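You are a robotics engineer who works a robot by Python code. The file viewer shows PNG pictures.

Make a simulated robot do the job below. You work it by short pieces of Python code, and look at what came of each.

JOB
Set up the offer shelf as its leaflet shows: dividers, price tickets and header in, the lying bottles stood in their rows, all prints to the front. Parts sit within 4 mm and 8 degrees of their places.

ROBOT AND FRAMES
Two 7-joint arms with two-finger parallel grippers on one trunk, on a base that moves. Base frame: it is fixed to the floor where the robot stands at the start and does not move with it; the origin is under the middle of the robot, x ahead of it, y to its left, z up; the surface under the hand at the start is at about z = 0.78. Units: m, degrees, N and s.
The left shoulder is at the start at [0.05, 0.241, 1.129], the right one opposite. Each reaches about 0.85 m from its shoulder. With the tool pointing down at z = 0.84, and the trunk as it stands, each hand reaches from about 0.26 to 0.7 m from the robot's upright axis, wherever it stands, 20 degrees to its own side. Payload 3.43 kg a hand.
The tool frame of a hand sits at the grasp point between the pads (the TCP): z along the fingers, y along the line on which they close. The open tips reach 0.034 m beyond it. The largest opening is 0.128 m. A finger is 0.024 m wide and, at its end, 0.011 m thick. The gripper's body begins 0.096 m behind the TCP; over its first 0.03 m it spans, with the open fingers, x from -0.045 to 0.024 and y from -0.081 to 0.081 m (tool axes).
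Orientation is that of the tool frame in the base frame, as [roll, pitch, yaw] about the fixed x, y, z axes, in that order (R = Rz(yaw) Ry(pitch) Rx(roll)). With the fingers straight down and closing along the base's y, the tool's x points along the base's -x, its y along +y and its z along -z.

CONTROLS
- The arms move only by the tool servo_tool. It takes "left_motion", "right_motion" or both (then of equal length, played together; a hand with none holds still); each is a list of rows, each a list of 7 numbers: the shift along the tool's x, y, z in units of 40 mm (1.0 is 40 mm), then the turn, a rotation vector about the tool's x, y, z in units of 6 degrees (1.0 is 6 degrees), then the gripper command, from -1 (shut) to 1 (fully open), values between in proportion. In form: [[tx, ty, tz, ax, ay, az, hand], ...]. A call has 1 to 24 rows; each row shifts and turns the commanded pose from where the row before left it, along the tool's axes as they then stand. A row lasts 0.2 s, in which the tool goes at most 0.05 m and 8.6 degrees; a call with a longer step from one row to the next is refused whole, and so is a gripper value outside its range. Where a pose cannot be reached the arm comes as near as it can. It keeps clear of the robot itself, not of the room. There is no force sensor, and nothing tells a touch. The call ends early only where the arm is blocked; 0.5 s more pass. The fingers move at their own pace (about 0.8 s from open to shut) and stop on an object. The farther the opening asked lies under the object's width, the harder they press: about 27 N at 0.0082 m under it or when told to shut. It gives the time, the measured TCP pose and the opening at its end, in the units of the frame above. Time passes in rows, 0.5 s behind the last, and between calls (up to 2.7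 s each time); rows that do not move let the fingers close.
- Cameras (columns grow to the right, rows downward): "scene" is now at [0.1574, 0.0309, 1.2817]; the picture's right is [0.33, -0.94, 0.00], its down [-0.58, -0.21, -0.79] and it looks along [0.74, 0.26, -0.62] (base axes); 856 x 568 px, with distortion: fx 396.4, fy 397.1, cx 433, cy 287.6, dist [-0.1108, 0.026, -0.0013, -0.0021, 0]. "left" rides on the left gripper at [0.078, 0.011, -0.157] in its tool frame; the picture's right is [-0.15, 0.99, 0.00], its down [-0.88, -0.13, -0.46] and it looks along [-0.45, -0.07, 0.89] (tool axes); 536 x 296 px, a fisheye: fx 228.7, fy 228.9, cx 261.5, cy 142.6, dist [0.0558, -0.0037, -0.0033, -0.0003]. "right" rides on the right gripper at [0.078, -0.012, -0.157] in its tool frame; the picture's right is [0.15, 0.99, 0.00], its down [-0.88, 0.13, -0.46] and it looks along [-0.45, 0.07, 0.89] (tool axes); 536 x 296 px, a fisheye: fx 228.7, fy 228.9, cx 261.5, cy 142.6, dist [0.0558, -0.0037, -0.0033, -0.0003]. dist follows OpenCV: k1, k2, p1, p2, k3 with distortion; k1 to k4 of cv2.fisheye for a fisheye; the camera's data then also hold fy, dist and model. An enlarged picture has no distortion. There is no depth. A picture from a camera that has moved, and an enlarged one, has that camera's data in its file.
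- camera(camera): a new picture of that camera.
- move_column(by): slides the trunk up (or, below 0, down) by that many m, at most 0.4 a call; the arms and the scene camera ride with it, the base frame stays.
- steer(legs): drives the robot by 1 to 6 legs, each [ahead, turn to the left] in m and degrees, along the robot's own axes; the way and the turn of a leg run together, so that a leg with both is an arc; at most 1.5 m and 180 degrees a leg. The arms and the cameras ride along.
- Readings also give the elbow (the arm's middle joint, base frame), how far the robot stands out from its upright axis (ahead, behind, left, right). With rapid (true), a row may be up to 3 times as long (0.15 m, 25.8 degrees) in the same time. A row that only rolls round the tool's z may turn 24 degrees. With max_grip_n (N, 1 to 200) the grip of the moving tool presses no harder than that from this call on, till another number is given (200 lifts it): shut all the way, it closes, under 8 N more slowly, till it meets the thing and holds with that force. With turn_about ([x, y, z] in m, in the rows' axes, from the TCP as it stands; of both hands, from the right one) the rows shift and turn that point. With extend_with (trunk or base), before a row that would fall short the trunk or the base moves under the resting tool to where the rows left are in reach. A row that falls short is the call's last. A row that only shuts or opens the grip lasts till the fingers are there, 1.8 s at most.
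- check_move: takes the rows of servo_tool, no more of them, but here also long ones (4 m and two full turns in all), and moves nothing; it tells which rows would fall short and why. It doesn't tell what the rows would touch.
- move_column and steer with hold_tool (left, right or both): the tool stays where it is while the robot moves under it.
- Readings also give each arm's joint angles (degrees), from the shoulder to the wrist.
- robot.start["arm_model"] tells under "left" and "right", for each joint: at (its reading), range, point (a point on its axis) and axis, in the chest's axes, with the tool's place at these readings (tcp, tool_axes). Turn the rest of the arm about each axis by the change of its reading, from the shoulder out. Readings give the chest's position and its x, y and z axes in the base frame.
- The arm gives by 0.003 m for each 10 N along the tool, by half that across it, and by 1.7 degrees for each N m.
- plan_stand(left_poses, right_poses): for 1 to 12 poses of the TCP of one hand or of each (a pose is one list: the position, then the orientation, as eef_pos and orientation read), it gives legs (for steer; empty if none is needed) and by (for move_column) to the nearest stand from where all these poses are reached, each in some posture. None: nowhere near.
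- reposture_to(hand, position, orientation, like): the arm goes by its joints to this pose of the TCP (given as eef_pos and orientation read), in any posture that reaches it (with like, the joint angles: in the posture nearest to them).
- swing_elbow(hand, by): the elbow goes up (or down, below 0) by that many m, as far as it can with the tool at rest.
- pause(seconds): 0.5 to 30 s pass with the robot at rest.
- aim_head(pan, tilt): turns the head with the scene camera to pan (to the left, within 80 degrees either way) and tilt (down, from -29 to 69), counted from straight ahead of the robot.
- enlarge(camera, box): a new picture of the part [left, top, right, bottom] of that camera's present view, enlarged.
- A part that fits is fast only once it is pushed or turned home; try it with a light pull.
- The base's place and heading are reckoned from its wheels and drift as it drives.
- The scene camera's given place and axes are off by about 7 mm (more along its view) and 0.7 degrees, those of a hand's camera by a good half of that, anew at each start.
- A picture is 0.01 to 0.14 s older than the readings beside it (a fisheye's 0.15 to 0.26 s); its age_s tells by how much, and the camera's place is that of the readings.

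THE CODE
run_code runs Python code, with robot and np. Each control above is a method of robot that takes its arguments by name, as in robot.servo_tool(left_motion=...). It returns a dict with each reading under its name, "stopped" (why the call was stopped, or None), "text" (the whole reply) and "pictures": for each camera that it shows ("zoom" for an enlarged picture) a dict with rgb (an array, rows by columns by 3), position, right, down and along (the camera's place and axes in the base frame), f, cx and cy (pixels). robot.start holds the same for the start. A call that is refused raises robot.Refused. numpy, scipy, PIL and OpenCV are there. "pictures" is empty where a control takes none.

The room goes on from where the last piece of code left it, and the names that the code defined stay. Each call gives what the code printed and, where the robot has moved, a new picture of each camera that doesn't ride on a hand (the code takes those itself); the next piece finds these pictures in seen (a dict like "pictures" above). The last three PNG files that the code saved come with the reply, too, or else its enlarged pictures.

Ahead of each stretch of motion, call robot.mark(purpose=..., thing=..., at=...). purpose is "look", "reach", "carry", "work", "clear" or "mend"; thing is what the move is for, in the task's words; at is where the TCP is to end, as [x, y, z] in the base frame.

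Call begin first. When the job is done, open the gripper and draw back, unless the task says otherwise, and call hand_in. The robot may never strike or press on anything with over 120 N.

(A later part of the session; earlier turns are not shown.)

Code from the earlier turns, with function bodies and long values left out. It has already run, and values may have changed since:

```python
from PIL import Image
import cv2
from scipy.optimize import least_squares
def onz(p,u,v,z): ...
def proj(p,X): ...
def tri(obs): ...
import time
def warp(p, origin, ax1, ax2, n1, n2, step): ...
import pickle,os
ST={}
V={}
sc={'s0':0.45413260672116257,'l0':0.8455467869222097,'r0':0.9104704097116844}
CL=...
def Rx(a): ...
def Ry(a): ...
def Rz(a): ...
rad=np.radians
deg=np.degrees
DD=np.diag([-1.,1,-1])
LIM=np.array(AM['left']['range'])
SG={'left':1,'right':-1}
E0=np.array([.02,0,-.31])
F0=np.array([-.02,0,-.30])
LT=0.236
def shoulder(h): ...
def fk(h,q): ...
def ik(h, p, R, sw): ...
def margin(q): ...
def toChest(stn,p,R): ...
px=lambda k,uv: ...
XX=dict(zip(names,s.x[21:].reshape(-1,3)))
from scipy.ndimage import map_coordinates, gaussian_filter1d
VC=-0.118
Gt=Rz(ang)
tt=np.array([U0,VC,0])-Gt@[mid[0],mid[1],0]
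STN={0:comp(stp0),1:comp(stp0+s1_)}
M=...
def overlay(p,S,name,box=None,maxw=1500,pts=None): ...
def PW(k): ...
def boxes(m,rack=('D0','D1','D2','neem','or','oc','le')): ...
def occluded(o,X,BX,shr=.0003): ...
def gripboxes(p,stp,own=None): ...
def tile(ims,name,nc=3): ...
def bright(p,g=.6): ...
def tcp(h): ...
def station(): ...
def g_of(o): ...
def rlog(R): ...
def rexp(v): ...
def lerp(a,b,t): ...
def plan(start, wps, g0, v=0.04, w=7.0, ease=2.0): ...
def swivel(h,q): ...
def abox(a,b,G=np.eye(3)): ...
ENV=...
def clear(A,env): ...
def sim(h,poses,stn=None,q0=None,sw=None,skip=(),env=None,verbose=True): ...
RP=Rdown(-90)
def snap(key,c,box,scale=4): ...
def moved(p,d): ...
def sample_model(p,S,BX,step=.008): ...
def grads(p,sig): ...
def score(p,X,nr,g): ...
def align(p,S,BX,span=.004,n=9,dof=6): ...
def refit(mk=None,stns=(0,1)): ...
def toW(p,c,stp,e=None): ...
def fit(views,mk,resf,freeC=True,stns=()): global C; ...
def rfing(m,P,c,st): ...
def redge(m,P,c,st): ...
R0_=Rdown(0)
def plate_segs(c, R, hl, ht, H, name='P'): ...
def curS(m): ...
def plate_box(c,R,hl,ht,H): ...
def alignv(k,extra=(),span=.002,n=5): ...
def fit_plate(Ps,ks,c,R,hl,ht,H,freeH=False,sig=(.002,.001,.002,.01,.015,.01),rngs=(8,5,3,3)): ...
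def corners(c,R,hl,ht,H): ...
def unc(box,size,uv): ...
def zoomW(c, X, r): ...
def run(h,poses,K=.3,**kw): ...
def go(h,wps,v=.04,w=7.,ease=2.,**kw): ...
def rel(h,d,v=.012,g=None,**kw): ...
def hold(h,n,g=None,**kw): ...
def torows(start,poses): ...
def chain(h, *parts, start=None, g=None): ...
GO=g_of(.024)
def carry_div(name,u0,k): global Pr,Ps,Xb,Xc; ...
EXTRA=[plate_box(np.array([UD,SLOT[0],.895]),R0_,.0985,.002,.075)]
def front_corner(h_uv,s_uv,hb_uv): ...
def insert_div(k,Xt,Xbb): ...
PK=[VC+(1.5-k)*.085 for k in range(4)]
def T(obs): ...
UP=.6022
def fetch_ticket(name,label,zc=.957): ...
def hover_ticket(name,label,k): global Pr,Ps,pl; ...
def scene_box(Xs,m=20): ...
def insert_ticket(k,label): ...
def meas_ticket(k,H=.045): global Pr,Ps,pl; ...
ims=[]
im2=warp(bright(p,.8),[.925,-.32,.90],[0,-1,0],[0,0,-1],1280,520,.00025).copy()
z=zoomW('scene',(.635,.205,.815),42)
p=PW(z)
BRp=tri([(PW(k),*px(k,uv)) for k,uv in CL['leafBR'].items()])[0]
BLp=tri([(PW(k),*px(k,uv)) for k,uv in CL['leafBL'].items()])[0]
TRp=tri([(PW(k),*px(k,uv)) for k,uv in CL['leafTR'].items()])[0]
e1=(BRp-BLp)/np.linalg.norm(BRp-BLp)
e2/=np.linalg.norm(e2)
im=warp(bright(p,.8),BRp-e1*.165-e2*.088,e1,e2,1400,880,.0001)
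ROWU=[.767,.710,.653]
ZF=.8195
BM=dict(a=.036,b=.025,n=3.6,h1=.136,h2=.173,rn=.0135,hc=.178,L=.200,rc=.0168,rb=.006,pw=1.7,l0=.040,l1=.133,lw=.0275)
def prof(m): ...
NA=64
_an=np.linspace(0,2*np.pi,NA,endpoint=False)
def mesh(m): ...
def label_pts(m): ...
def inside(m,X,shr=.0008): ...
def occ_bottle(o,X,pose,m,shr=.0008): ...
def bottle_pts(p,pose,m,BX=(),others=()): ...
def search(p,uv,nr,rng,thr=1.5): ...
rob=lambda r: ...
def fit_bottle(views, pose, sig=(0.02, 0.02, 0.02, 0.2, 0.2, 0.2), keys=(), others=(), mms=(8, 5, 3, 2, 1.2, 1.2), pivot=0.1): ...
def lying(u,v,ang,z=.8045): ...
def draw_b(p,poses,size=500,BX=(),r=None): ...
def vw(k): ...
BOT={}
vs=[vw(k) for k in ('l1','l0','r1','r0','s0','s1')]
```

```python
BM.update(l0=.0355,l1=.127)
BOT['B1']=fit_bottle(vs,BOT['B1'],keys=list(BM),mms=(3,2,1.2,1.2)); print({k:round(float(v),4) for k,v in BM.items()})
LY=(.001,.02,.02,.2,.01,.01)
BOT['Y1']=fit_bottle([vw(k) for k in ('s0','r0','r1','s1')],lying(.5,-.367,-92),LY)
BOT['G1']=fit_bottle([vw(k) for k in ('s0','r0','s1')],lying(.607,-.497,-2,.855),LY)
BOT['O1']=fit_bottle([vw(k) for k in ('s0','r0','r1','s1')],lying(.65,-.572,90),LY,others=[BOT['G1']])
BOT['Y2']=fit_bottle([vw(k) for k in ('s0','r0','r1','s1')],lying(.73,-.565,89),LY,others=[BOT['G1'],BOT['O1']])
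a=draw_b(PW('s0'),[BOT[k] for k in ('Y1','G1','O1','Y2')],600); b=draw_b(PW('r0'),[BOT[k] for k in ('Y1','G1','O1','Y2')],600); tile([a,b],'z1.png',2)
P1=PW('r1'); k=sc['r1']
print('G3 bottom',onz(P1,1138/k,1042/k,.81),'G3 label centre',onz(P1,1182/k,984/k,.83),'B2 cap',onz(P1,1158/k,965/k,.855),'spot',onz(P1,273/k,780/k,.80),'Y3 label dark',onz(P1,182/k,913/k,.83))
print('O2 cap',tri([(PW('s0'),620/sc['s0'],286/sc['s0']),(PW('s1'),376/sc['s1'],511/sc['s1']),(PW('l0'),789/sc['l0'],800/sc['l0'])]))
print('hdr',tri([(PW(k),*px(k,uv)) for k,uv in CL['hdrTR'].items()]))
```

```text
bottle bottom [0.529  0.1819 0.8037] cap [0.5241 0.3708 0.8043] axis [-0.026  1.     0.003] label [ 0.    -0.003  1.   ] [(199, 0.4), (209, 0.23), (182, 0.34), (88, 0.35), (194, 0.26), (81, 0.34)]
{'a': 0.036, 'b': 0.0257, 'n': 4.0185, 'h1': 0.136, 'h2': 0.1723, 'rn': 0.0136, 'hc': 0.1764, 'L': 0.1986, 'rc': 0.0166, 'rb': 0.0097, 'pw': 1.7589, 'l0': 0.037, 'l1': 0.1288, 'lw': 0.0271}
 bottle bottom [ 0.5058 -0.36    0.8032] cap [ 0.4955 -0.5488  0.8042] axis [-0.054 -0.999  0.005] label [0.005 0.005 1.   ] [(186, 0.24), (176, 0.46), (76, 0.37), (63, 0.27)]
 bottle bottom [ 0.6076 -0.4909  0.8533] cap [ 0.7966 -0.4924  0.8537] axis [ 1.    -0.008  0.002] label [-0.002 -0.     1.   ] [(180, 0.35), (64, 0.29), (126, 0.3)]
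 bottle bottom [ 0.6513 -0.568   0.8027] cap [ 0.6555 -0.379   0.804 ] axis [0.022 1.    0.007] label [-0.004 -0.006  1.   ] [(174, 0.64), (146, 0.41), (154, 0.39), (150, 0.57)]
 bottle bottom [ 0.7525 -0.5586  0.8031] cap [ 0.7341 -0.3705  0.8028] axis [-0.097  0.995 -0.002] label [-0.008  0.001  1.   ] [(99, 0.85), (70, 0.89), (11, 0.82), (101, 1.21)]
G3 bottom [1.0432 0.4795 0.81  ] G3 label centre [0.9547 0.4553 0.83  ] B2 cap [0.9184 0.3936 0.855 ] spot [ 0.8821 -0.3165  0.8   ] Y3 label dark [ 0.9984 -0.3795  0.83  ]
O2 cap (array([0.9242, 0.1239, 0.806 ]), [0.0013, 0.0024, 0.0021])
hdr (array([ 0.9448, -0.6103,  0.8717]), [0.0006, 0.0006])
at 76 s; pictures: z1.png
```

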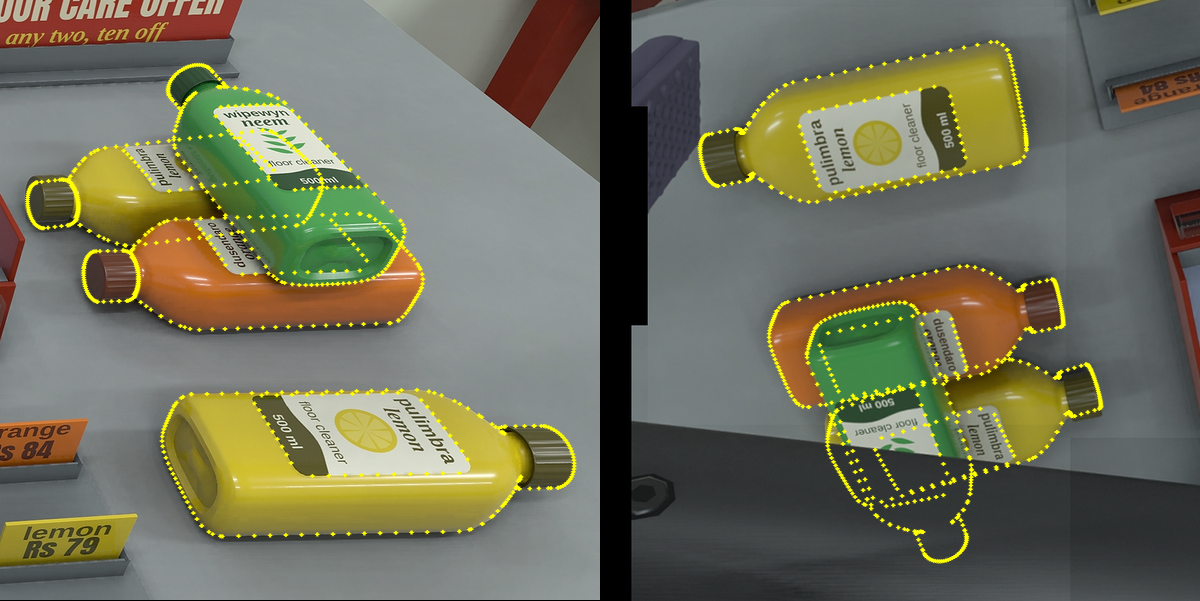

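```python
def fkj(h,q):
    s=SG[h]; q=rad(q); S=shoulder(h); R1=Ry(-q[0]); R2=R1@Rx(s*q[1]); R3=R2@Rz(s*q[2]); E=S+R3@E0; R4=R3@Ry(-q[3]); W=E+R4@F0; R5=R4@Rz(s*q[4]); R6=R5@Ry(-q[5]); R=R6@Rz(s*q[6])@DD; p=W+R[:,2]*LT
    ax=np.array([[0,-1,0],s*R1[:,0],s*R2[:,2],-R3[:,1],s*R4[:,2],-R5[:,1],s*R6[:,2]]); o=np.array([S,S,S,E,W,W,W])
    return p,R,np.vstack([np.cross(ax,p-o).T,ax.T])
def track(h,q,poses,stn,wts=np.ones(7),sub=3,kl=0.):
    q=np.array(q,float); out=[]; p0,R0,_=fkj(h,q); prev=(p0,R0)
    for p,R,g in poses:
        tg=toChest(stn,p,R)
        for t in np.arange(1,sub+1)/sub:
            pt,Rt=lerp(prev,tg,t)
            for it in range(2):
                pc,Rc,J=fkj(h,q); e=np.r_[pt-pc,rlog(Rt@Rc.T)]; free=np.ones(7)
                for _ in range(3):
                    Wi=np.diag(free/wts); dq=deg(Wi@J.T@np.linalg.solve(J@Wi@J.T+1e-5*np.eye(6),e)); bad=((q+dq<LIM[:,0]+1)&(dq<0))|((q+dq>LIM[:,1]-1)&(dq>0))
                    if not (bad&(free>0)).any(): break
                    free[bad]=0
                q=q+np.clip(dq,-25,25)
        prev=tg; pc,Rc,_=fkj(h,q); out.append((q.copy(),np.linalg.norm(tg[0]-pc)+.2*np.linalg.norm(rlog(tg[1]@Rc.T))))
    return out
stn=station()
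tests=[([122,24,-86,68,-68,115,-130],[dict(p=(.5275,-.0228,.99),R=RP,b=.05),dict(p=(.5275,-.0228,.925),R=RP)],[118,7,-114,99,-64,68,-10]),
([112,5,-119,99,-71,62,-6],[dict(p=(.5275,-.0226,.968),R=RP),dict(p=(.707,-.033,.955),R=R0_)],[102,-4,-103,45,-72,89,-133]),
([99,24,-105,68,-78,82,-138],[dict(p=(.71,-.203,.957),R=R0_),dict(p=(.5177,-.268,.91),R=RP),dict(p=(.5177,-.268,.849),R=RP)],[108,53,-120,121,-89,71,-25]),
([108,58,-121,134,-94,72,-16],[dict(p=(.4576,-.268,.917),R=RP),dict(p=(.602,.01,.912),R=RP)],[104,0,-106,75,-72,79,-19])]
for q0,wp,q1 in tests:
    p,R,_,_=fk('right',np.array(q0,float)); s0=(Rz(rad(stn[2]))@p+stn[[0,1,3]],Rz(rad(stn[2]))@R)
    o=track('right',q0,plan(s0,wp,0),stn)[-1][0]; print(o.round(),q1,'sw',round(swivel('right',np.array(q0,float))),round(swivel('right',o)),round(swivel('right',np.array(q1,float))))
```

```text
[ 111.    9. -107.   98.  -71.   74.   -6.] [118, 7, -114, 99, -64, 68, -10] sw 93 114 124
[ 102.   -4. -104.   44.  -71.   89. -133.] [102, -4, -103, 45, -72, 89, -133] sw 124 108 107
[ 106.   53. -118.  121.  -89.   72.  -25.] [108, 53, -120, 121, -89, 71, -25] sw 104 106 107
[ 104.    0. -106.   75.  -72.   79.  -19.] [104, 0, -106, 75, -72, 79, -19] sw 105 111 111
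at 76 s; pictures: none, as the robot has not moved
```

```python
def hand_sph(o):
    S=[]
    for s in (1,-1):
        for z in np.arange(.0285,-.1,-.012):
            r=.0055 if z>0 else .0075 if z>-.02 else .0095
            for x in (-.0065,.0065): S.append((x*(1 if z>0 else .7),s*(o/2+r),z,r))
    for y in np.linspace(-.071,.071,7):
        for x in (-.035,-.01,.014): S.append((x,y,-.106,.01))
    for y in np.linspace(-.08,.08,7):
        for x in (-.02,.008): S.append((x,y,-.14,.022))
    S+=[(.082,0,-.165,.03),(.05,0,-.19,.028),(-.05,0,-.17,.025),(0,0,-.18,.047),(0,0,-.236,.058)]
    return np.array(S)
_HS={}
def hs_(o):
    k=round(o,3)
    if k not in _HS: _HS[k]=hand_sph(k)
    return _HS[k]
def arm_sph(h,q,stn,o):
    p,R,E,W=fk(h,q); S=shoulder(h); hs=hs_(o); t=np.linspace(0,1,9)[:,None]; t2=np.linspace(.4,1,4)[:,None]
    A=np.vstack([np.c_[p+hs[:,:3]@R.T,hs[:,3]],np.c_[E+(W-E)*t,.062-.007*t],np.c_[S+(E-S)*t2,np.full(4,.062)]])
    B=A[:-4]; d=np.abs(B[:,:3]-[0,0,-.15])-[.10,.11,.2]; selfc=min((np.linalg.norm(np.maximum(d,0),axis=1)-.05-B[:,3]).min(),(np.linalg.norm(B[:,:3]-[.06,0,.16],axis=1)-.115-B[:,3]).min())
    A=A.copy(); A[:,:3]=A[:,:3]@Rz(rad(stn[2])).T+[stn[0],stn[1],stn[3]]; return A,selfc
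def packenv(env): 
    ks=list(env); return ks,np.array([env[k][0] for k in ks]),np.array([env[k][1] for k in ks]),np.array([env[k][2] for k in ks])
def clearv(A,pk):
    ks,G,c,hh=pk; d=np.abs(np.einsum('bni,bij->bnj',A[None,:,:3]-c[:,None],G))-hh[:,None]
    return (np.linalg.norm(np.maximum(d,0),axis=2)+np.minimum(d.max(2),0)-A[None,:,3]).min(1)
ENV['tick']=abox((.6,-.28,.82),(.604,.044,.871)); ENV['rackT']=abox((.45,-.305,.78),(.525,-.14,.80)); ENV['hdr']=abox((.942,-.612,.78),(.948,-.348,.873)); ENV['hstand']=abox((.915,-.62,.78),(.975,-.34,.81))
HDRIN=abox((.811,-.249,1.07),(.816,.013,1.165))
def grasp(kind,alpha,side,tilt=0,h=None,tip=None):
    # tool pose in the bottle's axes; side +1: camera on the label side when standing ("under")
    a=rad(alpha); z=np.array([-np.sin(a),0,-np.cos(a)]); x=side*np.array([np.cos(a),0,-np.sin(a)]); R=Rz(rad(tilt))@np.stack([x,np.cross(z,x),z],1)
    h=h or (.1875 if kind=='cap' else .115); tip=tip or (.014 if kind=='cap' else .018)
    return np.array([0,0,h])-R[:,2]*(.034-tip),R
def mul(A,B): return A[0]+A[1]@B[0],A[1]@B[1]
def inv(A): return -A[1].T@A[0],A[1].T
RUP=Rz(np.pi)
def place(r,c,dz=0): return np.array([ROWU[r],PK[c],ZF+dz]),RUP
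def static(h,stn,pose,pk,o=.05,sws=range(30,181,15)):
    best=None; pc,Rc=toChest(stn,*pose)
    for sw in sws:
        c=[q for q in ik(h,pc,Rc,sw) if margin(q)>4]
        if not c: continue
        A,sc_=arm_sph(h,c[0],stn,o); cl=min(clearv(A[44:],pk).min(),sc_); m=max(margin(q) for q in c); s=min(cl/.03,m/15,1.5)
        if best is None or s>best[0]: best=(s,sw,cl,m)
    return best
BOT.update(Y2=lying(.733,-.56,90),Y3=lying(1.02,-.335,-90),B3=lying(.9,-.125,-90),O2=lying(.924,-.065,90),O3=lying(.826,.227,0),G2=lying(.83,.312,0),B2=lying(.91,.2,89,.854),G3=lying(1.045,.47,183))
env1={k:v for k,v in ENV.items() if k!='hdr'}; pk1=packenv(env1); pk2=packenv({**env1,'hin':HDRIN})
def bestof(h,stn,poses,pk,o=.05):
    r=[static(h,stn,p,pk,o) for p in poses]; r=[x[0] for x in r if x]; return max(r) if r else -9
def axis_for(beta,vs,h='right',gap=.03):
    b=rad(abs(beta)); sup=max(.1*np.cos(b)+.205*np.sin(b),.12*np.cos(b)+.12*np.sin(b)); u=.398-gap-sup
    off=Rz(rad(beta))@shoulder(h); return u,vs-off[1]
for beta in (30,50,70,90):
  for vs in (-.55,-.42,-.30):
    for zc in (1.14,1.22):
        u,v=axis_for(beta,vs); s_=(u,v,beta,zc); o={}
        o['Hp']=bestof('right',s_,[(np.array([.945,-.48,.876]),RP)],pk1,.02); o['Hs']=bestof('right',s_,[(np.array([.8133,-.118,1.2]),RP)],pk1,.02)
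        o['Y3']=bestof('right',s_,[mul(BOT['Y3'],grasp('body',a,1)) for a in (60,90)]+[mul(BOT['Y3'],grasp('cap',80,1,t)) for t in (20,-20)],pk2)
        for b in ('Y1','O1','B3'): o[b]=bestof('right',s_,[mul(BOT[b],grasp('cap',a,sd)) for a in (45,65) for sd in (1,-1)],pk2)
        o['G1']=bestof('right',s_,[mul(BOT['G1'],grasp('body',60,sd)) for sd in (1,-1)],pk2)
        for r_,c_ in ((0,0),(0,3),(2,0),(2,3)): o['P%d%d'%(r_,c_)]=bestof('right',s_,[mul(place(r_,c_),grasp('cap',55,sd)) for sd in (1,-1)],pk2)
        print(beta,vs,zc,'axis %.3f %.3f'%(u,v),' '.join('%s %.1f'%kv for kv in o.items()))
```

```text
30 -0.55 1.14 axis 0.179 -0.366 Hp 1.3 Hs -9.0 Y3 1.5 Y1 0.7 O1 0.6 B3 1.5 G1 1.2 P00 -9.0 P03 1.5 P20 -9.0 P23 1.3
30 -0.55 1.22 axis 0.179 -0.366 Hp -9.0 Hs -9.0 Y3 -9.0 Y1 1.4 O1 0.6 B3 1.5 G1 1.5 P00 -9.0 P03 1.5 P20 -9.0 P23 1.2
30 -0.42 1.14 axis 0.179 -0.236 Hp 1.4 Hs -9.0 Y3 -9.0 Y1 1.5 O1 0.6 B3 1.5 G1 0.9 P00 1.5 P03 0.7 P20 1.0 P23 -9.0
30 -0.42 1.22 axis 0.179 -0.236 Hp -9.0 Hs 0.8 Y3 -9.0 Y1 1.5 O1 0.6 B3 1.5 G1 1.3 P00 1.5 P03 0.8 P20 1.1 P23 -9.0
30 -0.3 1.14 axis 0.179 -0.116 Hp -9.0 Hs 0.4 Y3 -9.0 Y1 1.5 O1 0.6 B3 1.5 G1 1.1 P00 1.5 P03 -9.0 P20 1.4 P23 -9.0
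30 -0.3 1.22 axis 0.179 -0.116 Hp -9.0 Hs 1.1 Y3 -9.0 Y1 1.5 O1 0.6 B3 1.5 G1 1.5 P00 1.5 P03 -9.0 P20 1.2 P23 -9.0
50 -0.55 1.14 axis 0.147 -0.433 Hp 1.5 Hs -9.0 Y3 1.5 Y1 0.5 O1 0.6 B3 1.5 G1 1.5 P00 1.3 P03 1.1 P20 0.9 P23 1.0
50 -0.55 1.22 axis 0.147 -0.433 Hp 1.5 Hs -9.0 Y3 1.5 Y1 0.5 O1 0.6 B3 1.5 G1 1.5 P00 1.2 P03 1.0 P20 1.0 P23 0.7
50 -0.42 1.14 axis 0.147 -0.303 Hp 1.5 Hs -9.0 Y3 1.5 Y1 0.7 O1 0.6 B3 1.5 G1 1.5 P00 1.5 P03 0.5 P20 1.3 P23 -9.0
50 -0.42 1.22 axis 0.147 -0.303 Hp 1.5 Hs 1.0 Y3 -9.0 Y1 1.0 O1 0.6 B3 1.5 G1 1.5 P00 1.5 P03 0.6 P20 1.0 P23 -9.0
50 -0.3 1.14 axis 0.147 -0.183 Hp 1.0 Hs 0.4 Y3 -9.0 Y1 0.7 O1 0.6 B3 1.5 G1 1.5 P00 1.2 P03 -9.0 P20 1.0 P23 -9.0
50 -0.3 1.22 axis 0.147 -0.183 Hp -9.0 Hs 0.9 Y3 -9.0 Y1 0.7 O1 0.6 B3 1.5 G1 1.5 P00 1.1 P03 -9.0 P20 0.8 P23 -9.0
70 -0.55 1.14 axis 0.141 -0.514 Hp 1.5 Hs -9.0 Y3 1.5 Y1 -9.0 O1 0.6 B3 1.5 G1 1.5 P00 1.5 P03 1.3 P20 1.2 P23 0.4
70 -0.55 1.22 axis 0.141 -0.514 Hp 1.5 Hs -9.0 Y3 1.5 Y1 -9.0 O1 0.6 B3 1.5 G1 1.5 P00 1.5 P03 0.8 P20 1.5 P23 0.6
70 -0.42 1.14 axis 0.141 -0.384 Hp 1.5 Hs -9.0 Y3 1.5 Y1 -9.0 O1 0.6 B3 1.5 G1 1.5 P00 1.2 P03 -9.0 P20 0.7 P23 -9.0
70 -0.42 1.22 axis 0.141 -0.384 Hp 1.5 Hs 1.0 Y3 1.5 Y1 -9.0 O1 0.6 B3 1.5 G1 1.5 P00 1.2 P03 0.4 P20 0.9 P23 -9.0
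70 -0.3 1.14 axis 0.141 -0.264 Hp 1.5 Hs 0.7 Y3 -9.0 Y1 -9.0 O1 0.6 B3 1.5 G1 1.5 P00 1.3 P03 -9.0 P20 0.5 P23 -9.0
70 -0.3 1.22 axis 0.141 -0.264 Hp 1.5 Hs 1.3 Y3 -9.0 Y1 0.5 O1 0.6 B3 1.5 G1 1.5 P00 0.8 P03 -9.0 P20 0.6 P23 -9.0
90 -0.55 1.14 axis 0.163 -0.600 Hp 1.5 Hs -9.0 Y3 1.5 Y1 -9.0 O1 0.6 B3 1.5 G1 1.5 P00 1.5 P03 1.2 P20 1.1 P23 0.6
90 -0.55 1.22 axis 0.163 -0.600 Hp 1.5 Hs -9.0 Y3 1.5 Y1 -9.0 O1 0.6 B3 1.5 G1 1.5 P00 1.5 P03 1.5 P20 1.4 P23 0.7
90 -0.42 1.14 axis 0.163 -0.470 Hp 1.5 Hs 0.9 Y3 1.5 Y1 -9.0 O1 0.6 B3 1.5 G1 1.3 P00 1.0 P03 -9.0 P20 0.6 P23 -9.0
90 -0.42 1.22 axis 0.163 -0.470 Hp 1.5 Hs 1.2 Y3 1.5 Y1 -9.0 O1 0.6 B3 1.5 G1 1.5 P00 0.9 P03 -9.0 P20 0.8 P23 -9.0
90 -0.3 1.14 axis 0.163 -0.350 Hp 1.4 Hs 0.8 Y3 1.2 Y1 -9.0 O1 0.6 B3 1.5 G1 1.2 P00 1.2 P03 -9.0 P20 0.6 P23 -9.0
90 -0.3 1.22 axis 0.163 -0.350 Hp 1.3 Hs 1.0 Y3 -9.0 Y1 -9.0 O1 0.6 B3 1.5 G1 0.9 P00 1.5 P03 -9.0 P20 0.7 P23 -9.0
at 76 s; pictures: none, as the robot has not moved
```

```python
def bboxes(n,pose):
    t,R=pose; return {n:(R,t+R[:,2]*.076,np.array([.0256,.036,.076])),n+'c':(R,t+R[:,2]*.175,np.array([.017,.02,.024]))}
BS=np.array([(0,y,z,.0256) for z in (.024,.06,.1,.135) for y in (-.011,.011)]+[(x,y,.008,.008) for x in(-.016,.016) for y in(-.026,.026)]+[(0,0,.165,.02),(0,0,.185,.017)])
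def evalpath(h,stn,q0,poses,env,held=None,hsph=BS,skipf=(),sub=2):
    tr=track(h,q0,poses,stn,sub=sub); pk=packenv(env); W={}
    def note(n,d,i):
        if d<W.get(n,(9,))[0]: W[n]=(round(float(d),3),i)
    for i,((q,e),(p,R,g)) in enumerate(zip(tr,poses)):
        note('reach',.03-e*10,i); note('lim',(margin(q)-1)*.002,i); note('elb',(q[3]-12)*.002,i); note('sing',(abs(q[5])-3)*.004,i)
        A,sc_=arm_sph(h,q,stn,(g+1)*.064); note('self',sc_+.01,i)
        for n,d in zip(pk[0],clearv(A[44:],pk)): note(n,d,i)
        for n,d in zip(pk[0],clearv(A[:44],pk)):
            if n not in skipf: note('f:'+n,d+.015,i)
        if held is not None and held[1]<=i<held[2]:
            t,Rb=mul((p,R),held[0])
            for n,d in zip(pk[0],clearv(np.c_[t+hsph[:,:3]@Rb.T,hsph[:,3]],pk)): note('h:'+n,d+.012,i)
    s=min(v[0] for v in W.values()); return s,dict(sorted(W.items(),key=lambda kv:kv[1][0])[:4]),np.array([q for q,e in tr])
def poseq(h,q,stn):
    p,R,_,_=fk(h,np.array(q,float)); G=Rz(rad(stn[2])); return G@p+[stn[0],stn[1],stn[3]],G@R
def envb(names,base=None,hin=True):
    e=dict(env1 if base is None else base)
    if hin: e['hin']=HDRIN
    for n in names: e.update(bboxes(n,BOT[n]))
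    return e
def hdr_paths(start,gam,off):
    R=Rx(rad(gam))@RP; z=R[:,2]; g0=np.array([.945,-.48+off,.852])-z*.012; g1=g0+[.8133-.945,VC+.48,1.072-.787]
    a=plan(start,[dict(p=(.70,-.42,1.03),R=lerp(start,(g0,R),.7)[1],b=.1),dict(p=g0+[0,0,.09],R=R,b=.02),dict(p=g0,R=R)],GO)
    b=plan((g0,R),[dict(p=g0+[0,0,.05],R=R,b=.01),dict(p=g0+[-.06,0,.32],R=R,b=.04),dict(p=g1+[0,0,.05],R=R,b=.01),dict(p=g1,R=R)],-1)
    return a,b
qlift=track('right',ST['right_joint angles'],plan(tcp('right'),[dict(p=(.60,.01,.97),R=RP)],GO),station())[-1][0]
E=envb(['G1','O1','Y2','Y1','Y3'],hin=False)
for beta in (50,60):
  for vs in (-.5,-.55):
    for zc in (1.17,1.22):
        s_=(*axis_for(beta,vs),beta,zc); out=[]
        for gam in (0,15,30):
            for off in (0,-.05):
                a,b=hdr_paths(poseq('right',qlift,s_),gam,off); s,W,qs=evalpath('right',s_,qlift,a+b,E,skipf=('hstand','holder')); out.append((s,gam,off,W))
        print(beta,vs,zc,max(out,key=lambda x:x[0]))
```

```text
50 -0.5 1.17 (0.013, 30, 0, {'lim': (0.013, 32), 'reach': (0.029, 20), 'f:Y3': (0.031, 23), 'elb': (0.036, 23)})
50 -0.5 1.22 (0.015, 15, 0, {'lim': (0.015, 33), 'reach': (0.029, 20), 'f:Y3': (0.031, 23), 'elb': (0.041, 23)})
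50 -0.55 1.17 (0.023, 30, 0, {'lim': (0.023, 31), 'reach': (0.03, 43), 'f:Y3': (0.031, 22), 'elb': (0.047, 22)})
50 -0.55 1.22 (0.027, 30, 0, {'elb': (0.027, 22), 'reach': (0.029, 19), 'f:Y3': (0.031, 22), 'lim': (0.036, 31)})
60 -0.5 1.17 (0.0, 30, -0.05, {'lim': (0.0, 25), 'reach': (0.023, 22), 'elb': (0.035, 25), 'f:Y3': (0.047, 25)})
60 -0.5 1.22 (0.001, 15, -0.05, {'lim': (0.001, 35), 'reach': (0.023, 34), 'elb': (0.048, 25), 'f:Y3': (0.049, 25)})
60 -0.55 1.17 (0.007, 30, 0, {'lim': (0.007, 32), 'reach': (0.029, 20), 'f:Y3': (0.031, 23), 'f:Y3c': (0.05, 23)})
60 -0.55 1.22 (0.009, 15, 0, {'lim': (0.009, 33), 'elb': (0.024, 42), 'reach': (0.029, 20), 'f:Y3': (0.031, 23)})
at 76 s; pictures: none, as the robot has not moved
```

```python
ZTB=.7795
def pivot_pose(B,phi,z0=ZTB,dl=.001,drag=0.,yaw=0.):
    t,R=B; rb=.007; c=np.array([-(BM['b']-.0008-rb),0,rb]); cw=t+R@c; Rn=Rz(rad(yaw))@R@Ry(rad(phi))
    cw=cw+np.array([0,0,dl*min(1,phi/15)])+R[:,2]*drag; return cw-Rn@c,Rn
def W_(pose,**k): return dict(p=pose[0],R=pose[1],**k)
def sh(pose,d): return pose[0]+np.array(d,float),pose[1]
def open_for(kind): return g_of(.06 if kind=='cap' else .1)
def approach_wps(start,Gw,kind,vias=(),back=.06):
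    pre=(Gw[0]-Gw[1][:,2]*back*.6+[0,0,back*.5],Gw[1]); n=len(vias)
    return [dict(p=v,R=lerp(start,Gw,f)[1],b=.08) for v,f in vias]+[W_(pre,b=.02)],pre
def carry_wps(B,Gb,kind,r,c,par):
    P=place(r,c); pre=sh(P,(-.05,0,.088)); wps=[]
    if kind=='cap':
        ph=par.get('phi',60)
        for a in np.linspace(0,ph,int(ph/15)+1)[1:]: wps.append(W_(mul(pivot_pose(B,a,drag=par.get('drag',0)*a/90),Gb),b=.02,v=.03))
        cur=sh(pivot_pose(B,85,drag=par.get('drag',0)),(0,0,par.get('up',.06))); wps.append(W_(mul(cur,Gb),b=.03))
    else:
        cur=sh(B,(par.get('du',0),0,par.get('up',.06))); wps.append(W_(mul(cur,Gb),b=.03,v=.03))
    for pos,f in par.get('vias',()):
        wps.append(dict(p=np.array(pos,float),R=lerp(mul(cur,Gb),mul(pre,Gb),f)[1],b=.08))
    wps+=[W_(mul(sh(pre,(-par.get('front',.04),0,.01)),Gb),b=.03),W_(mul(pre,Gb))]
    return wps
def down_wps(Gb,r,c): P=place(r,c); return [W_(mul(sh(P,(0,0,.07)),Gb),b=.02,v=.025),W_(mul(P,Gb),v=.02)]
def out_wps(Gb,r,c,d=.07):
    T=mul(place(r,c),Gb); return [W_((T[0]-T[1][:,2]*d,T[1]),v=.03,b=.03)]
def try_bottle(h,stn,q0,name,kind,al,side,r,c,env,par,tilt=0,start=None,hh=None,full=False):
    B=BOT[name]; Gb=grasp(kind,al,side,tilt,hh); Gw=mul(B,Gb); go_=open_for(kind); gc=g_of(.033 if kind=='cap' else .072); start=start or poseq(h,q0,stn)
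    w,pre=approach_wps(start,Gw,kind,par.get('avias',())); a=plan(start,w+[W_(Gw)],go_,.05,9,.01)
    b=plan(Gw,carry_wps(B,Gb,kind,r,c,par),gc,.05,9,.01); d=plan(b[-1][:2],down_wps(Gb,r,c)+out_wps(Gb,r,c),gc,.05,9,.01)
    n0=len(a)+(7 if kind=='cap' else 2)
    s,W,qs=evalpath(h,stn,q0,a+b+d,env,(inv(Gb),n0,len(a)+len(b)),skipf=('table',),sub=1)
    return s,W,qs,(len(a),len(b),len(d))
SR=(*axis_for(50,-.55),50,1.2)
a,b=hdr_paths(poseq('right',qlift,SR),30,0); s,W,qs=evalpath('right',SR,qlift,a+b,E,skipf=('hstand','holder')); print(s,W,qs[-1].round())
pe=b[-1]; c=plan(pe[:2],[dict(p=pe[0]+[0,0,.05],R=pe[1]),dict(p=(.66,-.33,1.12),R=pe[1])],GO); qh=track('right',qs[-1],c,SR)[-1][0]; print(qh.round())
def starts(h,stn,pose):
    return [q for sw in (60,100,140) for q in ik(h,*toChest(stn,*pose),sw) if margin(q)>3]
t0=time.time()
left=['G1','O1','Y2','Y1','Y3','B3']
for name,kind,r_,c_ in (('G1','body',0,1),('B3','cap',0,2),('O1','cap',0,3),('Y1','cap',0,0),('Y2','cap',1,0),('Y3','body',2,0)):
    left.remove(name); E2=envb(left); res_=[]
    for al in (45,60,75,90):
        for side in (1,-1):
            Gw=mul(BOT[name],grasp(kind,al,side)); pre=(Gw[0]+[0,0,.07],Gw[1])
            for q0 in starts('right',SR,pre):
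                for drag in ((0,.1) if kind=='cap' else (0,)):
                    s,W,qs,ns=try_bottle('right',SR,q0,name,kind,al,side,r_,c_,E2,dict(drag=drag,up=.12 if kind=='body' else .08,vias=[((.62,-.40,1.06),.7)]))
                    res_.append((s,al,side,drag,q0.round().astype(int).tolist(),qs[-1].round().astype(int).tolist(),W,ns))
    res_.sort(key=lambda x:-x[0]); print(name,len(res_),round(time.time()-t0))
    for x in res_[:3]: print('   ',x)
```

```text
0.029 {'reach': (0.029, 19), 'lim': (0.031, 31), 'f:Y3': (0.031, 22), 'elb': (0.037, 22)} [ 115.   39. -111.   52.  -57.   72.  -31.]
[ 139.   87. -115.  121.  -73.   80.   -4.]
G1 28 6
    (0.001, 45, 1, 0, [76, 72, -91, 60, 121, -112, 39], [93, 17, -102, 75, 53, -95, 110], {'lim': (0.001, 5), 'f:Y2': (0.02, 1), 'reach': (0.026, 5), 'h:div0': (0.029, 19)}, (2, 18, 7))
    (0.001, 45, 1, 0, [76, 72, -91, 60, -59, 112, -141], [93, 17, -102, 75, -127, 95, -70], {'lim': (0.001, 5), 'f:Y2': (0.02, 1), 'reach': (0.026, 5), 'h:div0': (0.029, 19)}, (2, 18, 7))
    (0.001, 45, -1, 0, [76, 72, -91, 60, 121, -112, -141], [93, 17, -102, 75, 53, -95, -70], {'lim': (0.001, 5), 'f:Y2': (0.02, 1), 'reach': (0.026, 5), 'h:div0': (0.029, 19)}, (2, 18, 7))
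B3 64 22
    (-2.197, 45, 1, 0.1, [64, 69, -82, 56, -42, 53, -78], [118, 27, -120, 99, -108, 91, -62], {'reach': (-2.197, 11), 'hin': (-0.023, 13), 'holder': (-0.015, 7), 'h:back': (-0.015, 13)}, (2, 22, 7))
    (-2.272, 45, 1, 0, [34, 57, -18, 56, -82, 69, -68], [117, 28, -118, 99, -109, 93, -63], {'reach': (-2.272, 11), 'hin': (-0.031, 11), 'holder': (-0.021, 6), 'back': (-0.017, 5)}, (2, 23, 7))
    (-2.279, 45, -1, 0, [34, 57, -18, 56, -82, 69, 112], [116, 28, -118, 99, -109, 93, 117], {'reach': (-2.279, 11), 'hin': (-0.031, 11), 'holder': (-0.021, 6), 'back': (-0.019, 5)}, (2, 23, 7))
O1 24 27
    (-1.312, 60, 1, 0.1, [87, 52, -104, 98, 89, -103, 8], [115, 34, -124, 122, 55, -106, 135], {'reach': (-1.312, 16), 'lim': (0.003, 19), 'sideR': (0.007, 1), 'tick': (0.017, 1)}, (2, 20, 7))
    (-1.671, 90, 1, 0.1, [16, 57, -13, 119, 64, -109, -5], [-1, -11, -19, 113, -90, -66, 62], {'reach': (-1.671, 18), 'self': (-0.093, 20), 'lim': (0.001, 20), 'sing': (0.012, 17)}, (2, 20, 8))
    (-1.746, 75, 1, 0.1, [92, 64, -107, 110, 87, -90, 8], [16, 6, -31, 121, 119, 100, -130], {'reach': (-1.746, 17), 'lim': (0.001, 12), 'sing': (0.017, 14), 'Y1': (0.018, 28)}, (2, 20, 8))
Y1 8 30
    (-2.021, 45, 1, 0.1, [-53, -8, 70, 137, -88, 96, -78], [-61, 144, 63, 98, -111, 89, -72], {'reach': (-2.021, 31), 'lim': (0.004, 33), 'h:div2': (0.004, 21), 'h:sideR': (0.005, 19)}, (2, 25, 7))
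    (-2.021, 45, -1, 0.1, [-53, -8, 70, 137, 92, -96, -78], [-61, 144, 63, 98, 69, -89, -72], {'reach': (-2.021, 31), 'lim': (0.004, 33), 'h:div2': (0.004, 21), 'h:sideR': (0.005, 19)}, (2, 25, 7))
    (-2.057, 45, 1, 0, [-53, -8, 70, 137, -88, 96, -78], [-58, 145, 60, 99, -109, 87, -71], {'reach': (-2.057, 31), 'lim': (0.0, 11), 'h:sideR': (0.004, 19), 'h:div2': (0.004, 21)}, (2, 25, 7))
Y2 40 39
    (-1.293, 90, 1, 0.1, [27, 57, -19, 102, 63, -107, -19], [54, -22, -54, 36, -58, -98, 93], {'reach': (-1.293, 19), 'self': (-0.077, 22), 'lim': (0.0, 25), 'h:div2': (0.01, 21)}, (2, 25, 8))
    (-1.316, 90, -1, 0, [27, 57, -19, 102, 63, -107, 161], [53, -22, -53, 36, 121, 98, 93], {'reach': (-1.316, 18), 'self': (-0.095, 21), 'lim': (0.0, 24), 'h:div2': (0.01, 21)}, (2, 25, 8))
    (-1.326, 90, -1, 0, [27, 57, -19, 102, -117, 107, -19], [54, -22, -54, 36, -57, -98, -86], {'reach': (-1.326, 18), 'self': (-0.094, 21), 'lim': (0.001, 34), 'h:div2': (0.01, 21)}, (2, 25, 8))
Y3 0 39
at 76 s; pictures: none, as the robot has not moved
```

```python
import shutil,importlib.util
print([ (x,shutil.which(x)) for x in ('gcc','cc','g++','clang')], [ (m,importlib.util.find_spec(m) is not None) for m in ('numba','torch','jax')], os.cpu_count())
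```

```text
[('gcc', None), ('cc', None), ('g++', None), ('clang', None)] [('numba', False), ('torch', False), ('jax', False)] 2
at 76 s; pictures: none, as the robot has not moved
```

```python
import scipy.sparse as sps, scipy.linalg as sla
def rotB(ax,a):
    c,s=np.cos(a),np.sin(a); R=np.zeros(a.shape+(3,3)); i,j,k=ax,(ax+1)%3,(ax+2)%3
    R[...,i,i]=1; R[...,j,j]=c; R[...,k,k]=c; R[...,j,k]=-s; R[...,k,j]=s; return R
def fkB(h,q,jac=False):
    s=SG[h]; S=shoulder(h); R1=rotB(1,-q[...,0]); R2=R1@rotB(0,s*q[...,1]); R3=R2@rotB(2,s*q[...,2]); E=S+R3@E0; R4=R3@rotB(1,-q[...,3]); W=E+R4@F0
    R5=R4@rotB(2,s*q[...,4]); R6=R5@rotB(1,-q[...,5]); R=R6@rotB(2,s*q[...,6])*np.array([-1.,1,-1]); p=W+R[...,2]*LT
    if not jac: return p,R,E,W
    a=W-S; a=a/np.linalg.norm(a,axis=-1,keepdims=True)
    A1=np.stack([-R1[...,1],s*R1[...,0],s*R2[...,2]],-1); A2=np.stack([s*R4[...,2],-R5[...,1],s*R6[...,2]],-1)
    def adj(A): 
        r=np.stack([np.cross(A[...,1],A[...,2]),np.cross(A[...,2],A[...,0]),np.cross(A[...,0],A[...,1])],-2); return (r@a[...,None])[...,0],(r[...,0,:]*A[...,0]).sum(-1)[...,None]
    (n1,d1),(n2,d2)=adj(A1),adj(A2); n=np.concatenate([n1*d2,0*d1,-n2*d1],-1); return p,R,E,W,n/np.sqrt((n*n).sum(-1,keepdims=True)+1e-6)
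G0=np.array([.1,-1.05,.6]); GS=.01; GN=(111,191,96)
_g=np.stack(np.meshgrid(*[G0[i]+GS*np.arange(GN[i]) for i in range(3)],indexing='ij'),-1).astype(np.float32); _SD={}
def boxd(X,b):
    d=np.abs((X-b[1].astype(X.dtype))@b[0].astype(X.dtype))-b[2].astype(X.dtype); return np.linalg.norm(np.maximum(d,0),axis=-1)+np.minimum(d.max(-1),0)
def sdf(env):
    out=np.full(GN,.3,np.float32)
    for b in env.values():
        r=np.abs(b[0])@b[2]+.14; lo=np.clip(((b[1]-r-G0)/GS).astype(int),0,GN); hi=np.clip(((b[1]+r-G0)/GS).astype(int)+2,0,GN); sl=tuple(slice(a,c) for a,c in zip(lo,hi))
        out[sl]=np.minimum(out[sl],boxd(_g[sl],b))
    return out
def look(D,X): return map_coordinates(D,((X-G0)/GS).reshape(-1,3).T,order=1,mode='nearest',output=float).reshape(X.shape[:-1])
HB=np.array([(x,y,-.108,.014) for x in(-.032,.011) for y in(-.069,0,.069)]+[(-.005,y,-.14,.034) for y in(-.072,-.025,.025,.072)]+[(.082,0,-.165,.03),(.05,0,-.19,.028),(-.05,0,-.17,.025),(0,0,-.18,.047),(0,0,-.236,.058)])
BSC=np.array([(0,y,z,.027) for z in (.02,.075,.13) for y in (-.011,.011)]+[(0,0,.183,.02)])
QL=rad(LIM); WV=np.array([1,1,1,1,.5,.5,.4])*.5
def stn_of(h,beta,vs,zc,back=0.):
    u,v=axis_for(beta,vs,h); return (u-back,v,beta,zc)
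def rvec(Ra,Rb):
    D=Ra@np.swapaxes(Rb,-1,-2); v=.5*np.stack([D[...,2,1]-D[...,1,2],D[...,0,2]-D[...,2,0],D[...,1,0]-D[...,0,1]],-1); c=(np.trace(D,axis1=-2,axis2=-1)-1)/2; s=np.sqrt((v*v).sum(-1)+1e-12)
    return v*(np.arctan2(s,c)/s)[...,None]
class Traj:
    # spec(par) -> dict(stn, keys {node:(p,R,wpos,wrot)}, held (pose of bottle in tool), pres); masks per segment
    def __init__(s,h,N,spec,D,fing,held,opening,q0=None,obst=None,cl=.03,idle=None,nonull=()):
        s.__dict__.update(h=h,N=N,spec=spec,D=D,fing=np.array(fing,float),held=np.array(held,float),o=opening,q0=q0,obst=obst or [],cl=cl)
        s.idle=np.array([(.374,-.2345*SG[h],z,r) for z,r in((.09,.085),(.2,.11),(.3,.06))]) if idle is None else idle
        s.nw=np.ones(N-1); s.nw[list(nonull)]=0
    def res(s,Q,sp,info=False):
        stn=sp['stn']; G=Rz(rad(stn[2])); o=np.array([stn[0],stn[1],stn[3]]); Qa,Qb=Q[:,:-1],Q[:,1:]; dq=Qb-Qa
        Qs=np.stack([Qa+dq/2,Qb],2); p,R,E,W,n=fkB(s.h,Qs,True); S=shoulder(s.h); pa,Ra,_,_=fkB(s.h,Qa)
        F=np.array([(0,sg*(s.o/2+.007),z,.013) for sg in(1,-1) for z in(.022,-.02,-.06)]); Bh=np.c_[sp['held'][0]+BSC[:,:3]@sp['held'][1].T,BSC[:,3]] if 'hsph' not in sp else sp['hsph']
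        Tl=np.vstack([HB,F,Bh]); X=p[...,None,:]+Tl[:,:3]@np.swapaxes(R,-1,-2); t=np.linspace(0,.8,5)[:,None]
        X=np.concatenate([E[...,None,:]+(W-E)[...,None,:]*t,X,S+(E-S)[...,None,:]*np.array([[.5],[.75]])],-2); r=np.r_[.062-.007*t[:,0],Tl[:,3],.062,.062]
        m=np.ones((s.N-1,len(r))); i0=5+len(HB); m[:,i0:i0+6]=s.fing[:,None]; m[:,i0+6:-2]=s.held[:,None]; m=m[None,:,None,:]
        Xw=X@G.T+o; d=look(s.D,Xw)-r
        for b,a,c in s.obst: d[:,a:c]=np.minimum(d[:,a:c],boxd(Xw[:,a:c],b)-r)
        cl=np.full(len(r),s.cl); cl[i0:-2]=.015; hd=np.maximum(cl-d,0)*m
        ds=np.minimum(np.linalg.norm(np.maximum(np.abs(X-[0,0,-.15])-[.10,.11,.2],0),axis=-1)-.05,np.linalg.norm(X-[.06,0,.16],axis=-1)-.115)
        for c in s.idle: ds=np.minimum(ds,np.linalg.norm(X-c[:3],axis=-1)-c[3])
        ds=ds-r; ms=np.ones_like(m); ms[...,-2:]=0; ms[...,i0+6:-2]=np.maximum(m[...,i0+6:-2],sp.get('hself',np.zeros(s.N-1))[None,:,None,None]); hs=np.maximum(.03-ds,0)*ms
        lim=np.maximum(rad(12)-np.minimum(Qb-QL[:,0],QL[:,1]-Qb),0); lim[...,3]=np.maximum(np.maximum(rad(22)-Qb[...,3],Qb[...,3]-rad(136)),0)
        nul=(n[:,:,0]*dq).sum(-1,keepdims=True)*s.nw[:,None]; pw=p[:,:,1]@G.T+o; Rw=G@R[:,:,1]; K=np.zeros(Qb.shape[:2]+(6,))
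        for i,(kp,kR,wp,wr) in sp['keys'].items(): K[:,i-1,:3]=(pw[:,i-1]-kp)*wp; K[:,i-1,3:]=rvec(Rw[:,i-1],kR)*wr
        sing=np.maximum(rad(20)-np.abs(Qs[...,5]),0)*.7; B=len(Q)
        out=np.concatenate([dq*WV,(p[:,:,1]-pa)*3,rvec(R[:,:,1],Ra)*.6,nul*5,lim*8,sing,K,hd.reshape(B,s.N-1,-1)*40,hs.reshape(B,s.N-1,-1)*40],-1)
        if info:
            dd=np.where(m>0,d,9)[0]; k=np.unravel_index(dd.argmin(),dd.shape)
            return dict(clr=(round(float(dd.min()),3),int(k[0]),int(k[2])),slf=round(float(np.where(ms>0,ds,9).min()),3),lim=round(float(deg(np.minimum(Qb-QL[:,0],QL[:,1]-Qb).min()))),q4=round(float(deg(Qb[...,3].min()))),key=round(float(np.abs(K).max()),2),nul=round(float(deg(np.abs(nul).sum()))))
        return out
    def solve(s,Q,par,iters=40):
        N=s.N; Q=rad(Q).copy(); par=np.array(par,float); lam=1.; npar=len(par)
        def full(Q,par): sp=s.spec(par); return s.res(Q[None],sp)[0],sp['pres'],sp
        r,pr,sp=full(Q,par); cost=(r**2).sum()+(pr**2).sum(); eps=1e-4; small=0
        for it in range(iters):
            P=np.repeat(Q[None],14,0)
            for c in range(2):
                for j in range(7): P[c*7+j,c::2,j]+=eps
            Jc=(s.res(P,sp)-r)/eps; Jp=[]; Jpp=[]
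            for k in range(npar):
                pp=par.copy(); pp[k]+=eps; r2,p2,_=full(Q,pp); Jp.append((r2-r)/eps); Jpp.append((p2-pr)/eps)
            H=np.zeros((7*N+npar,)*2); g=np.zeros(7*N+npar); ip=np.arange(7*N,7*N+npar)
            for i in range(N-1):
                a,b=i%2,(i+1)%2; Ji=np.vstack([Jc[a*7:a*7+7,i],Jc[b*7:b*7+7,i]]+[x[i][None] for x in Jp]); ix=np.r_[np.arange(7*i,7*i+14),ip]
                H[np.ix_(ix,ix)]+=Ji@Ji.T; g[ix]+=Ji@r[i]
            if npar: Jpp=np.array(Jpp); H[np.ix_(ip,ip)]+=Jpp@Jpp.T; g[ip]+=Jpp@pr
            fr=np.arange(7 if s.q0 is not None else 0,7*N+npar); Hf=H[np.ix_(fr,fr)]
            for tr in range(7):
                dx=np.zeros(len(g)); dx[fr]=-np.linalg.solve(Hf+lam*np.eye(len(fr)),g[fr]); Q2=Q+dx[:7*N].reshape(N,7); p2=par+dx[7*N:]
                r2,pr2,sp2=full(Q2,p2); c2=(r2**2).sum()+(pr2**2).sum()
                if c2<cost: break
                lam*=4
            else: break
            small=small+1 if cost-c2<.003*cost else 0
            Q,par,r,pr,sp,cost=Q2,p2,r2,pr2,sp2,c2; lam=max(lam/4,.02)
            if small>=3: break
        return dict(cost=round(float(cost),2),Q=deg(Q),par=par,info=s.res(Q[None],sp,True),sp=sp)
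hinge=lambda x,a,b:max(a-x,0)+max(x-b,0)
def iksols(h,stn,pose,sws=(50,80,110,140,170)):
    pc,Rc=toChest(stn,*pose); w=pc-Rc[:,2]*LT-shoulder(h); d=np.linalg.norm(w); pc=pc+w*(np.clip(d,.23,.6)/d-1)
    return [q for sw in sws for q in ik(h,pc,Rc,sw) if margin(q)>-25]
HG=.118; TIP=.012
def cycle(h,name,r,c,D,stn,q0=None,sides=(1,-1),als=(50,80),freest=False,branch=None,nbest=2,hh=HG,iters=30,alim=(28,95),stn_prior=None):
    B=BOT[name]; out=[]; na=4 if q0 is not None else 0; ig=na+2; nc=5; ie=ig+nc+2; N=ie+5
    for side in sides:
        def spec(par,side=side):
            al=deg(par[0]); Gb=grasp('body',al,side,0,hh,TIP); Gw=mul(B,Gb); P=mul(place(r,c),Gb); pres=[hinge(par[0],rad(alim[0]),rad(alim[1]))*20]; s_=stn
            if freest:
                s_=stn_of(h,deg(par[1])*SG[h]*-1,par[2],par[3],par[4]); pres+=[hinge(par[1],0,1.57)*20,hinge(par[3],1.05,1.228)*100,hinge(par[4],0,.3)*100,par[4]*.5]
                if stn_prior is not None: pres+=list((par[1:]-stn_prior[0])*stn_prior[1])
            k=lambda T,w=60:(T[0],T[1],w,w/5)
            keys={ig-1:k(sh(Gw,-Gw[1][:,2]*.02+[0,0,.05])),ig:k(Gw,150),ig+1:k(sh(Gw,(0,0,.05))),ie:k(sh(P,(-.085,0,.10)),20),ie+1:k(sh(P,(-.045,0,.088))),ie+2:k(sh(P,(0,0,.07))),ie+3:k(P,150),ie+4:k(sh(P,(-.03,0,.07)))}
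            return dict(stn=s_,keys=keys,held=inv(Gb),pres=np.array(pres),Gb=Gb)
        seg=np.arange(N-1); T=Traj(h,N,spec,D,(seg<ig-1)|((seg>ig)&(seg<ie)),(seg>ig)&(seg<=ie),.09,q0,[(b,0,ig-1) for b in bboxes(name,B).values()])
        ini=[]
        for al in als:
            par=[rad(al)]+([rad(abs(stn[2])),stn[1]+(Rz(rad(stn[2]))@shoulder(h))[1],stn[3],0.] if freest else []); sp=spec(par)
            for qa in iksols(h,stn,sp['keys'][ig][:2]):
                if branch is not None and qa[5]*branch<0: continue
                for qb in iksols(h,stn,sp['keys'][ie+2][:2]):
                    sc_=(np.abs(qa-qb)*WV).sum()+3*max(0,10-margin(qa))+3*max(0,10-margin(qb))+(0 if q0 is None else (np.abs(qa-q0)*WV).sum()); ini.append((sc_,par,qa,qb))
        ini.sort(key=lambda x:x[0]); used=[]
        for sc_,par,qa,qb in ini:
            if any(np.abs(qa-a).max()<70 and np.abs(qb-b).max()<70 for a,b in used): continue
            used.append((qa,qb)); Q=np.array([(qa if q0 is None else q0+(qa-q0)*min(1,i/(ig-1))) if i<=ig+1 else qa+(qb-qa)*min(1,(i-ig-1)/(ie-ig-1)) for i in range(N)])
            x=T.solve(Q,par,iters); x.update(side=side,ig=ig,ie=ie,h=h,name=name,rc=(r,c)); out.append(x)
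            if len(used)>=nbest: break
    out.sort(key=lambda x:x['cost']); return out
def brief(x): print('  ',x['name'],x['cost'],'side',x['side'],'al %.0f'%deg(x['par'][0]),np.round(x['par'][1:],2),x['info'],x['Q'][x['ig']].round().astype(int).tolist(),x['Q'][x['ie']+3].round().astype(int).tolist())
t0=time.time(); left=['G1','O1','Y2','Y1','Y3','B3']; DS={}
ORD=(('G1',0,1),('O1',0,3),('Y1',0,0),('B3',0,2),('Y2',1,0),('Y3',2,0))
for name,r_,c_ in ORD:
    left.remove(name); DS[name]=sdf(envb(left)); o=cycle('right',name,r_,c_,DS[name],SR)
    for x in o[:2]: brief(x)
    print(round(time.time()-t0))
```

```text
G1 0.82 side -1 al 57 [] {'clr': (0.015, 7, 27), 'slf': 0.152, 'lim': 12, 'q4': 69, 'key': 0.04, 'nul': 0} [80, 76, -103, 71, -62, 93, 40] [91, 12, -117, 69, -133, 88, 118]
   G1 0.83 side 1 al 61 [] {'clr': (0.015, 7, 27), 'slf': 0.15, 'lim': 12, 'q4': 69, 'key': 0.05, 'nul': 0} [86, 79, -107, 77, 115, -89, 43] [92, 10, -122, 69, 46, -88, 122]
2
   O1 0.68 side 1 al 55 [] {'clr': (0.015, 7, 26), 'slf': 0.146, 'lim': 12, 'q4': 99, 'key': 0.05, 'nul': 0} [95, 50, -132, 99, 92, -86, 8] [106, 37, -133, 111, 45, -90, 134]
   O1 0.88 side -1 al 63 [] {'clr': (0.015, 7, 26), 'slf': 0.137, 'lim': 11, 'q4': 106, 'key': 0.22, 'nul': 4} [100, 57, -135, 106, -91, 80, 8] [104, 32, -136, 111, -140, 95, 141]
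3
   Y1 33.77 side -1 al 48 [] {'clr': (-0.028, 3, 27), 'slf': 0.033, 'lim': 2, 'q4': 25, 'key': 0.43, 'nul': 6} [69, 119, -140, 138, -34, -2, 69] [83, -7, -98, 25, -136, 78, 92]
   Y1 53.82 side 1 al 49 [] {'clr': (-0.029, 5, 30), 'slf': 0.101, 'lim': 1, 'q4': 25, 'key': 0.38, 'nul': 3} [60, 115, -136, 138, -67, -8, -76] [87, -9, -122, 25, -114, 73, -84]
7
   B3 1.41 side 1 al 43 [] {'clr': (0.013, 4, 28), 'slf': 0.203, 'lim': 12, 'q4': 37, 'key': 0.04, 'nul': 0} [62, 53, -87, 37, -30, 50, -89] [95, 33, -110, 91, -126, 88, -66]
   B3 1.73 side 1 al 42 [] {'clr': (0.012, 4, 26), 'slf': 0.205, 'lim': 12, 'q4': 37, 'key': 0.09, 'nul': 1} [61, 53, -85, 37, 149, -50, 91] [93, 34, -107, 91, 52, -89, 112]
9
   Y2 1.11 side -1 al 66 [] {'clr': (0.015, 8, 26), 'slf': 0.093, 'lim': 11, 'q4': 37, 'key': 0.08, 'nul': 1} [85, 61, -113, 91, -97, 87, -8] [82, -12, -117, 37, -138, 88, 113]
   Y2 1.13 side 1 al 66 [] {'clr': (0.015, 8, 26), 'slf': 0.093, 'lim': 11, 'q4': 37, 'key': 0.09, 'nul': 1} [90, 60, -120, 91, 85, -84, -8] [82, -12, -117, 37, 41, -88, 113]
11
   Y3 55.6 side 1 al 72 [] {'clr': (0.013, 6, 20), 'slf': 0.071, 'lim': 7, 'q4': 13, 'key': 4.41, 'nul': 6} [68, 53, -82, 13, -66, 65, -86] [79, -16, -117, 40, -145, 96, -62]
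   Y3 55.85 side -1 al 72 [] {'clr': (0.014, 5, 27), 'slf': 0.071, 'lim': 7, 'q4': 12, 'key': 4.33, 'nul': 9} [69, 52, -87, 12, -61, 65, 93] [80, -16, -119, 40, -143, 96, 118]
14
at 76 s; pictures: none, as the robot has not moved
```

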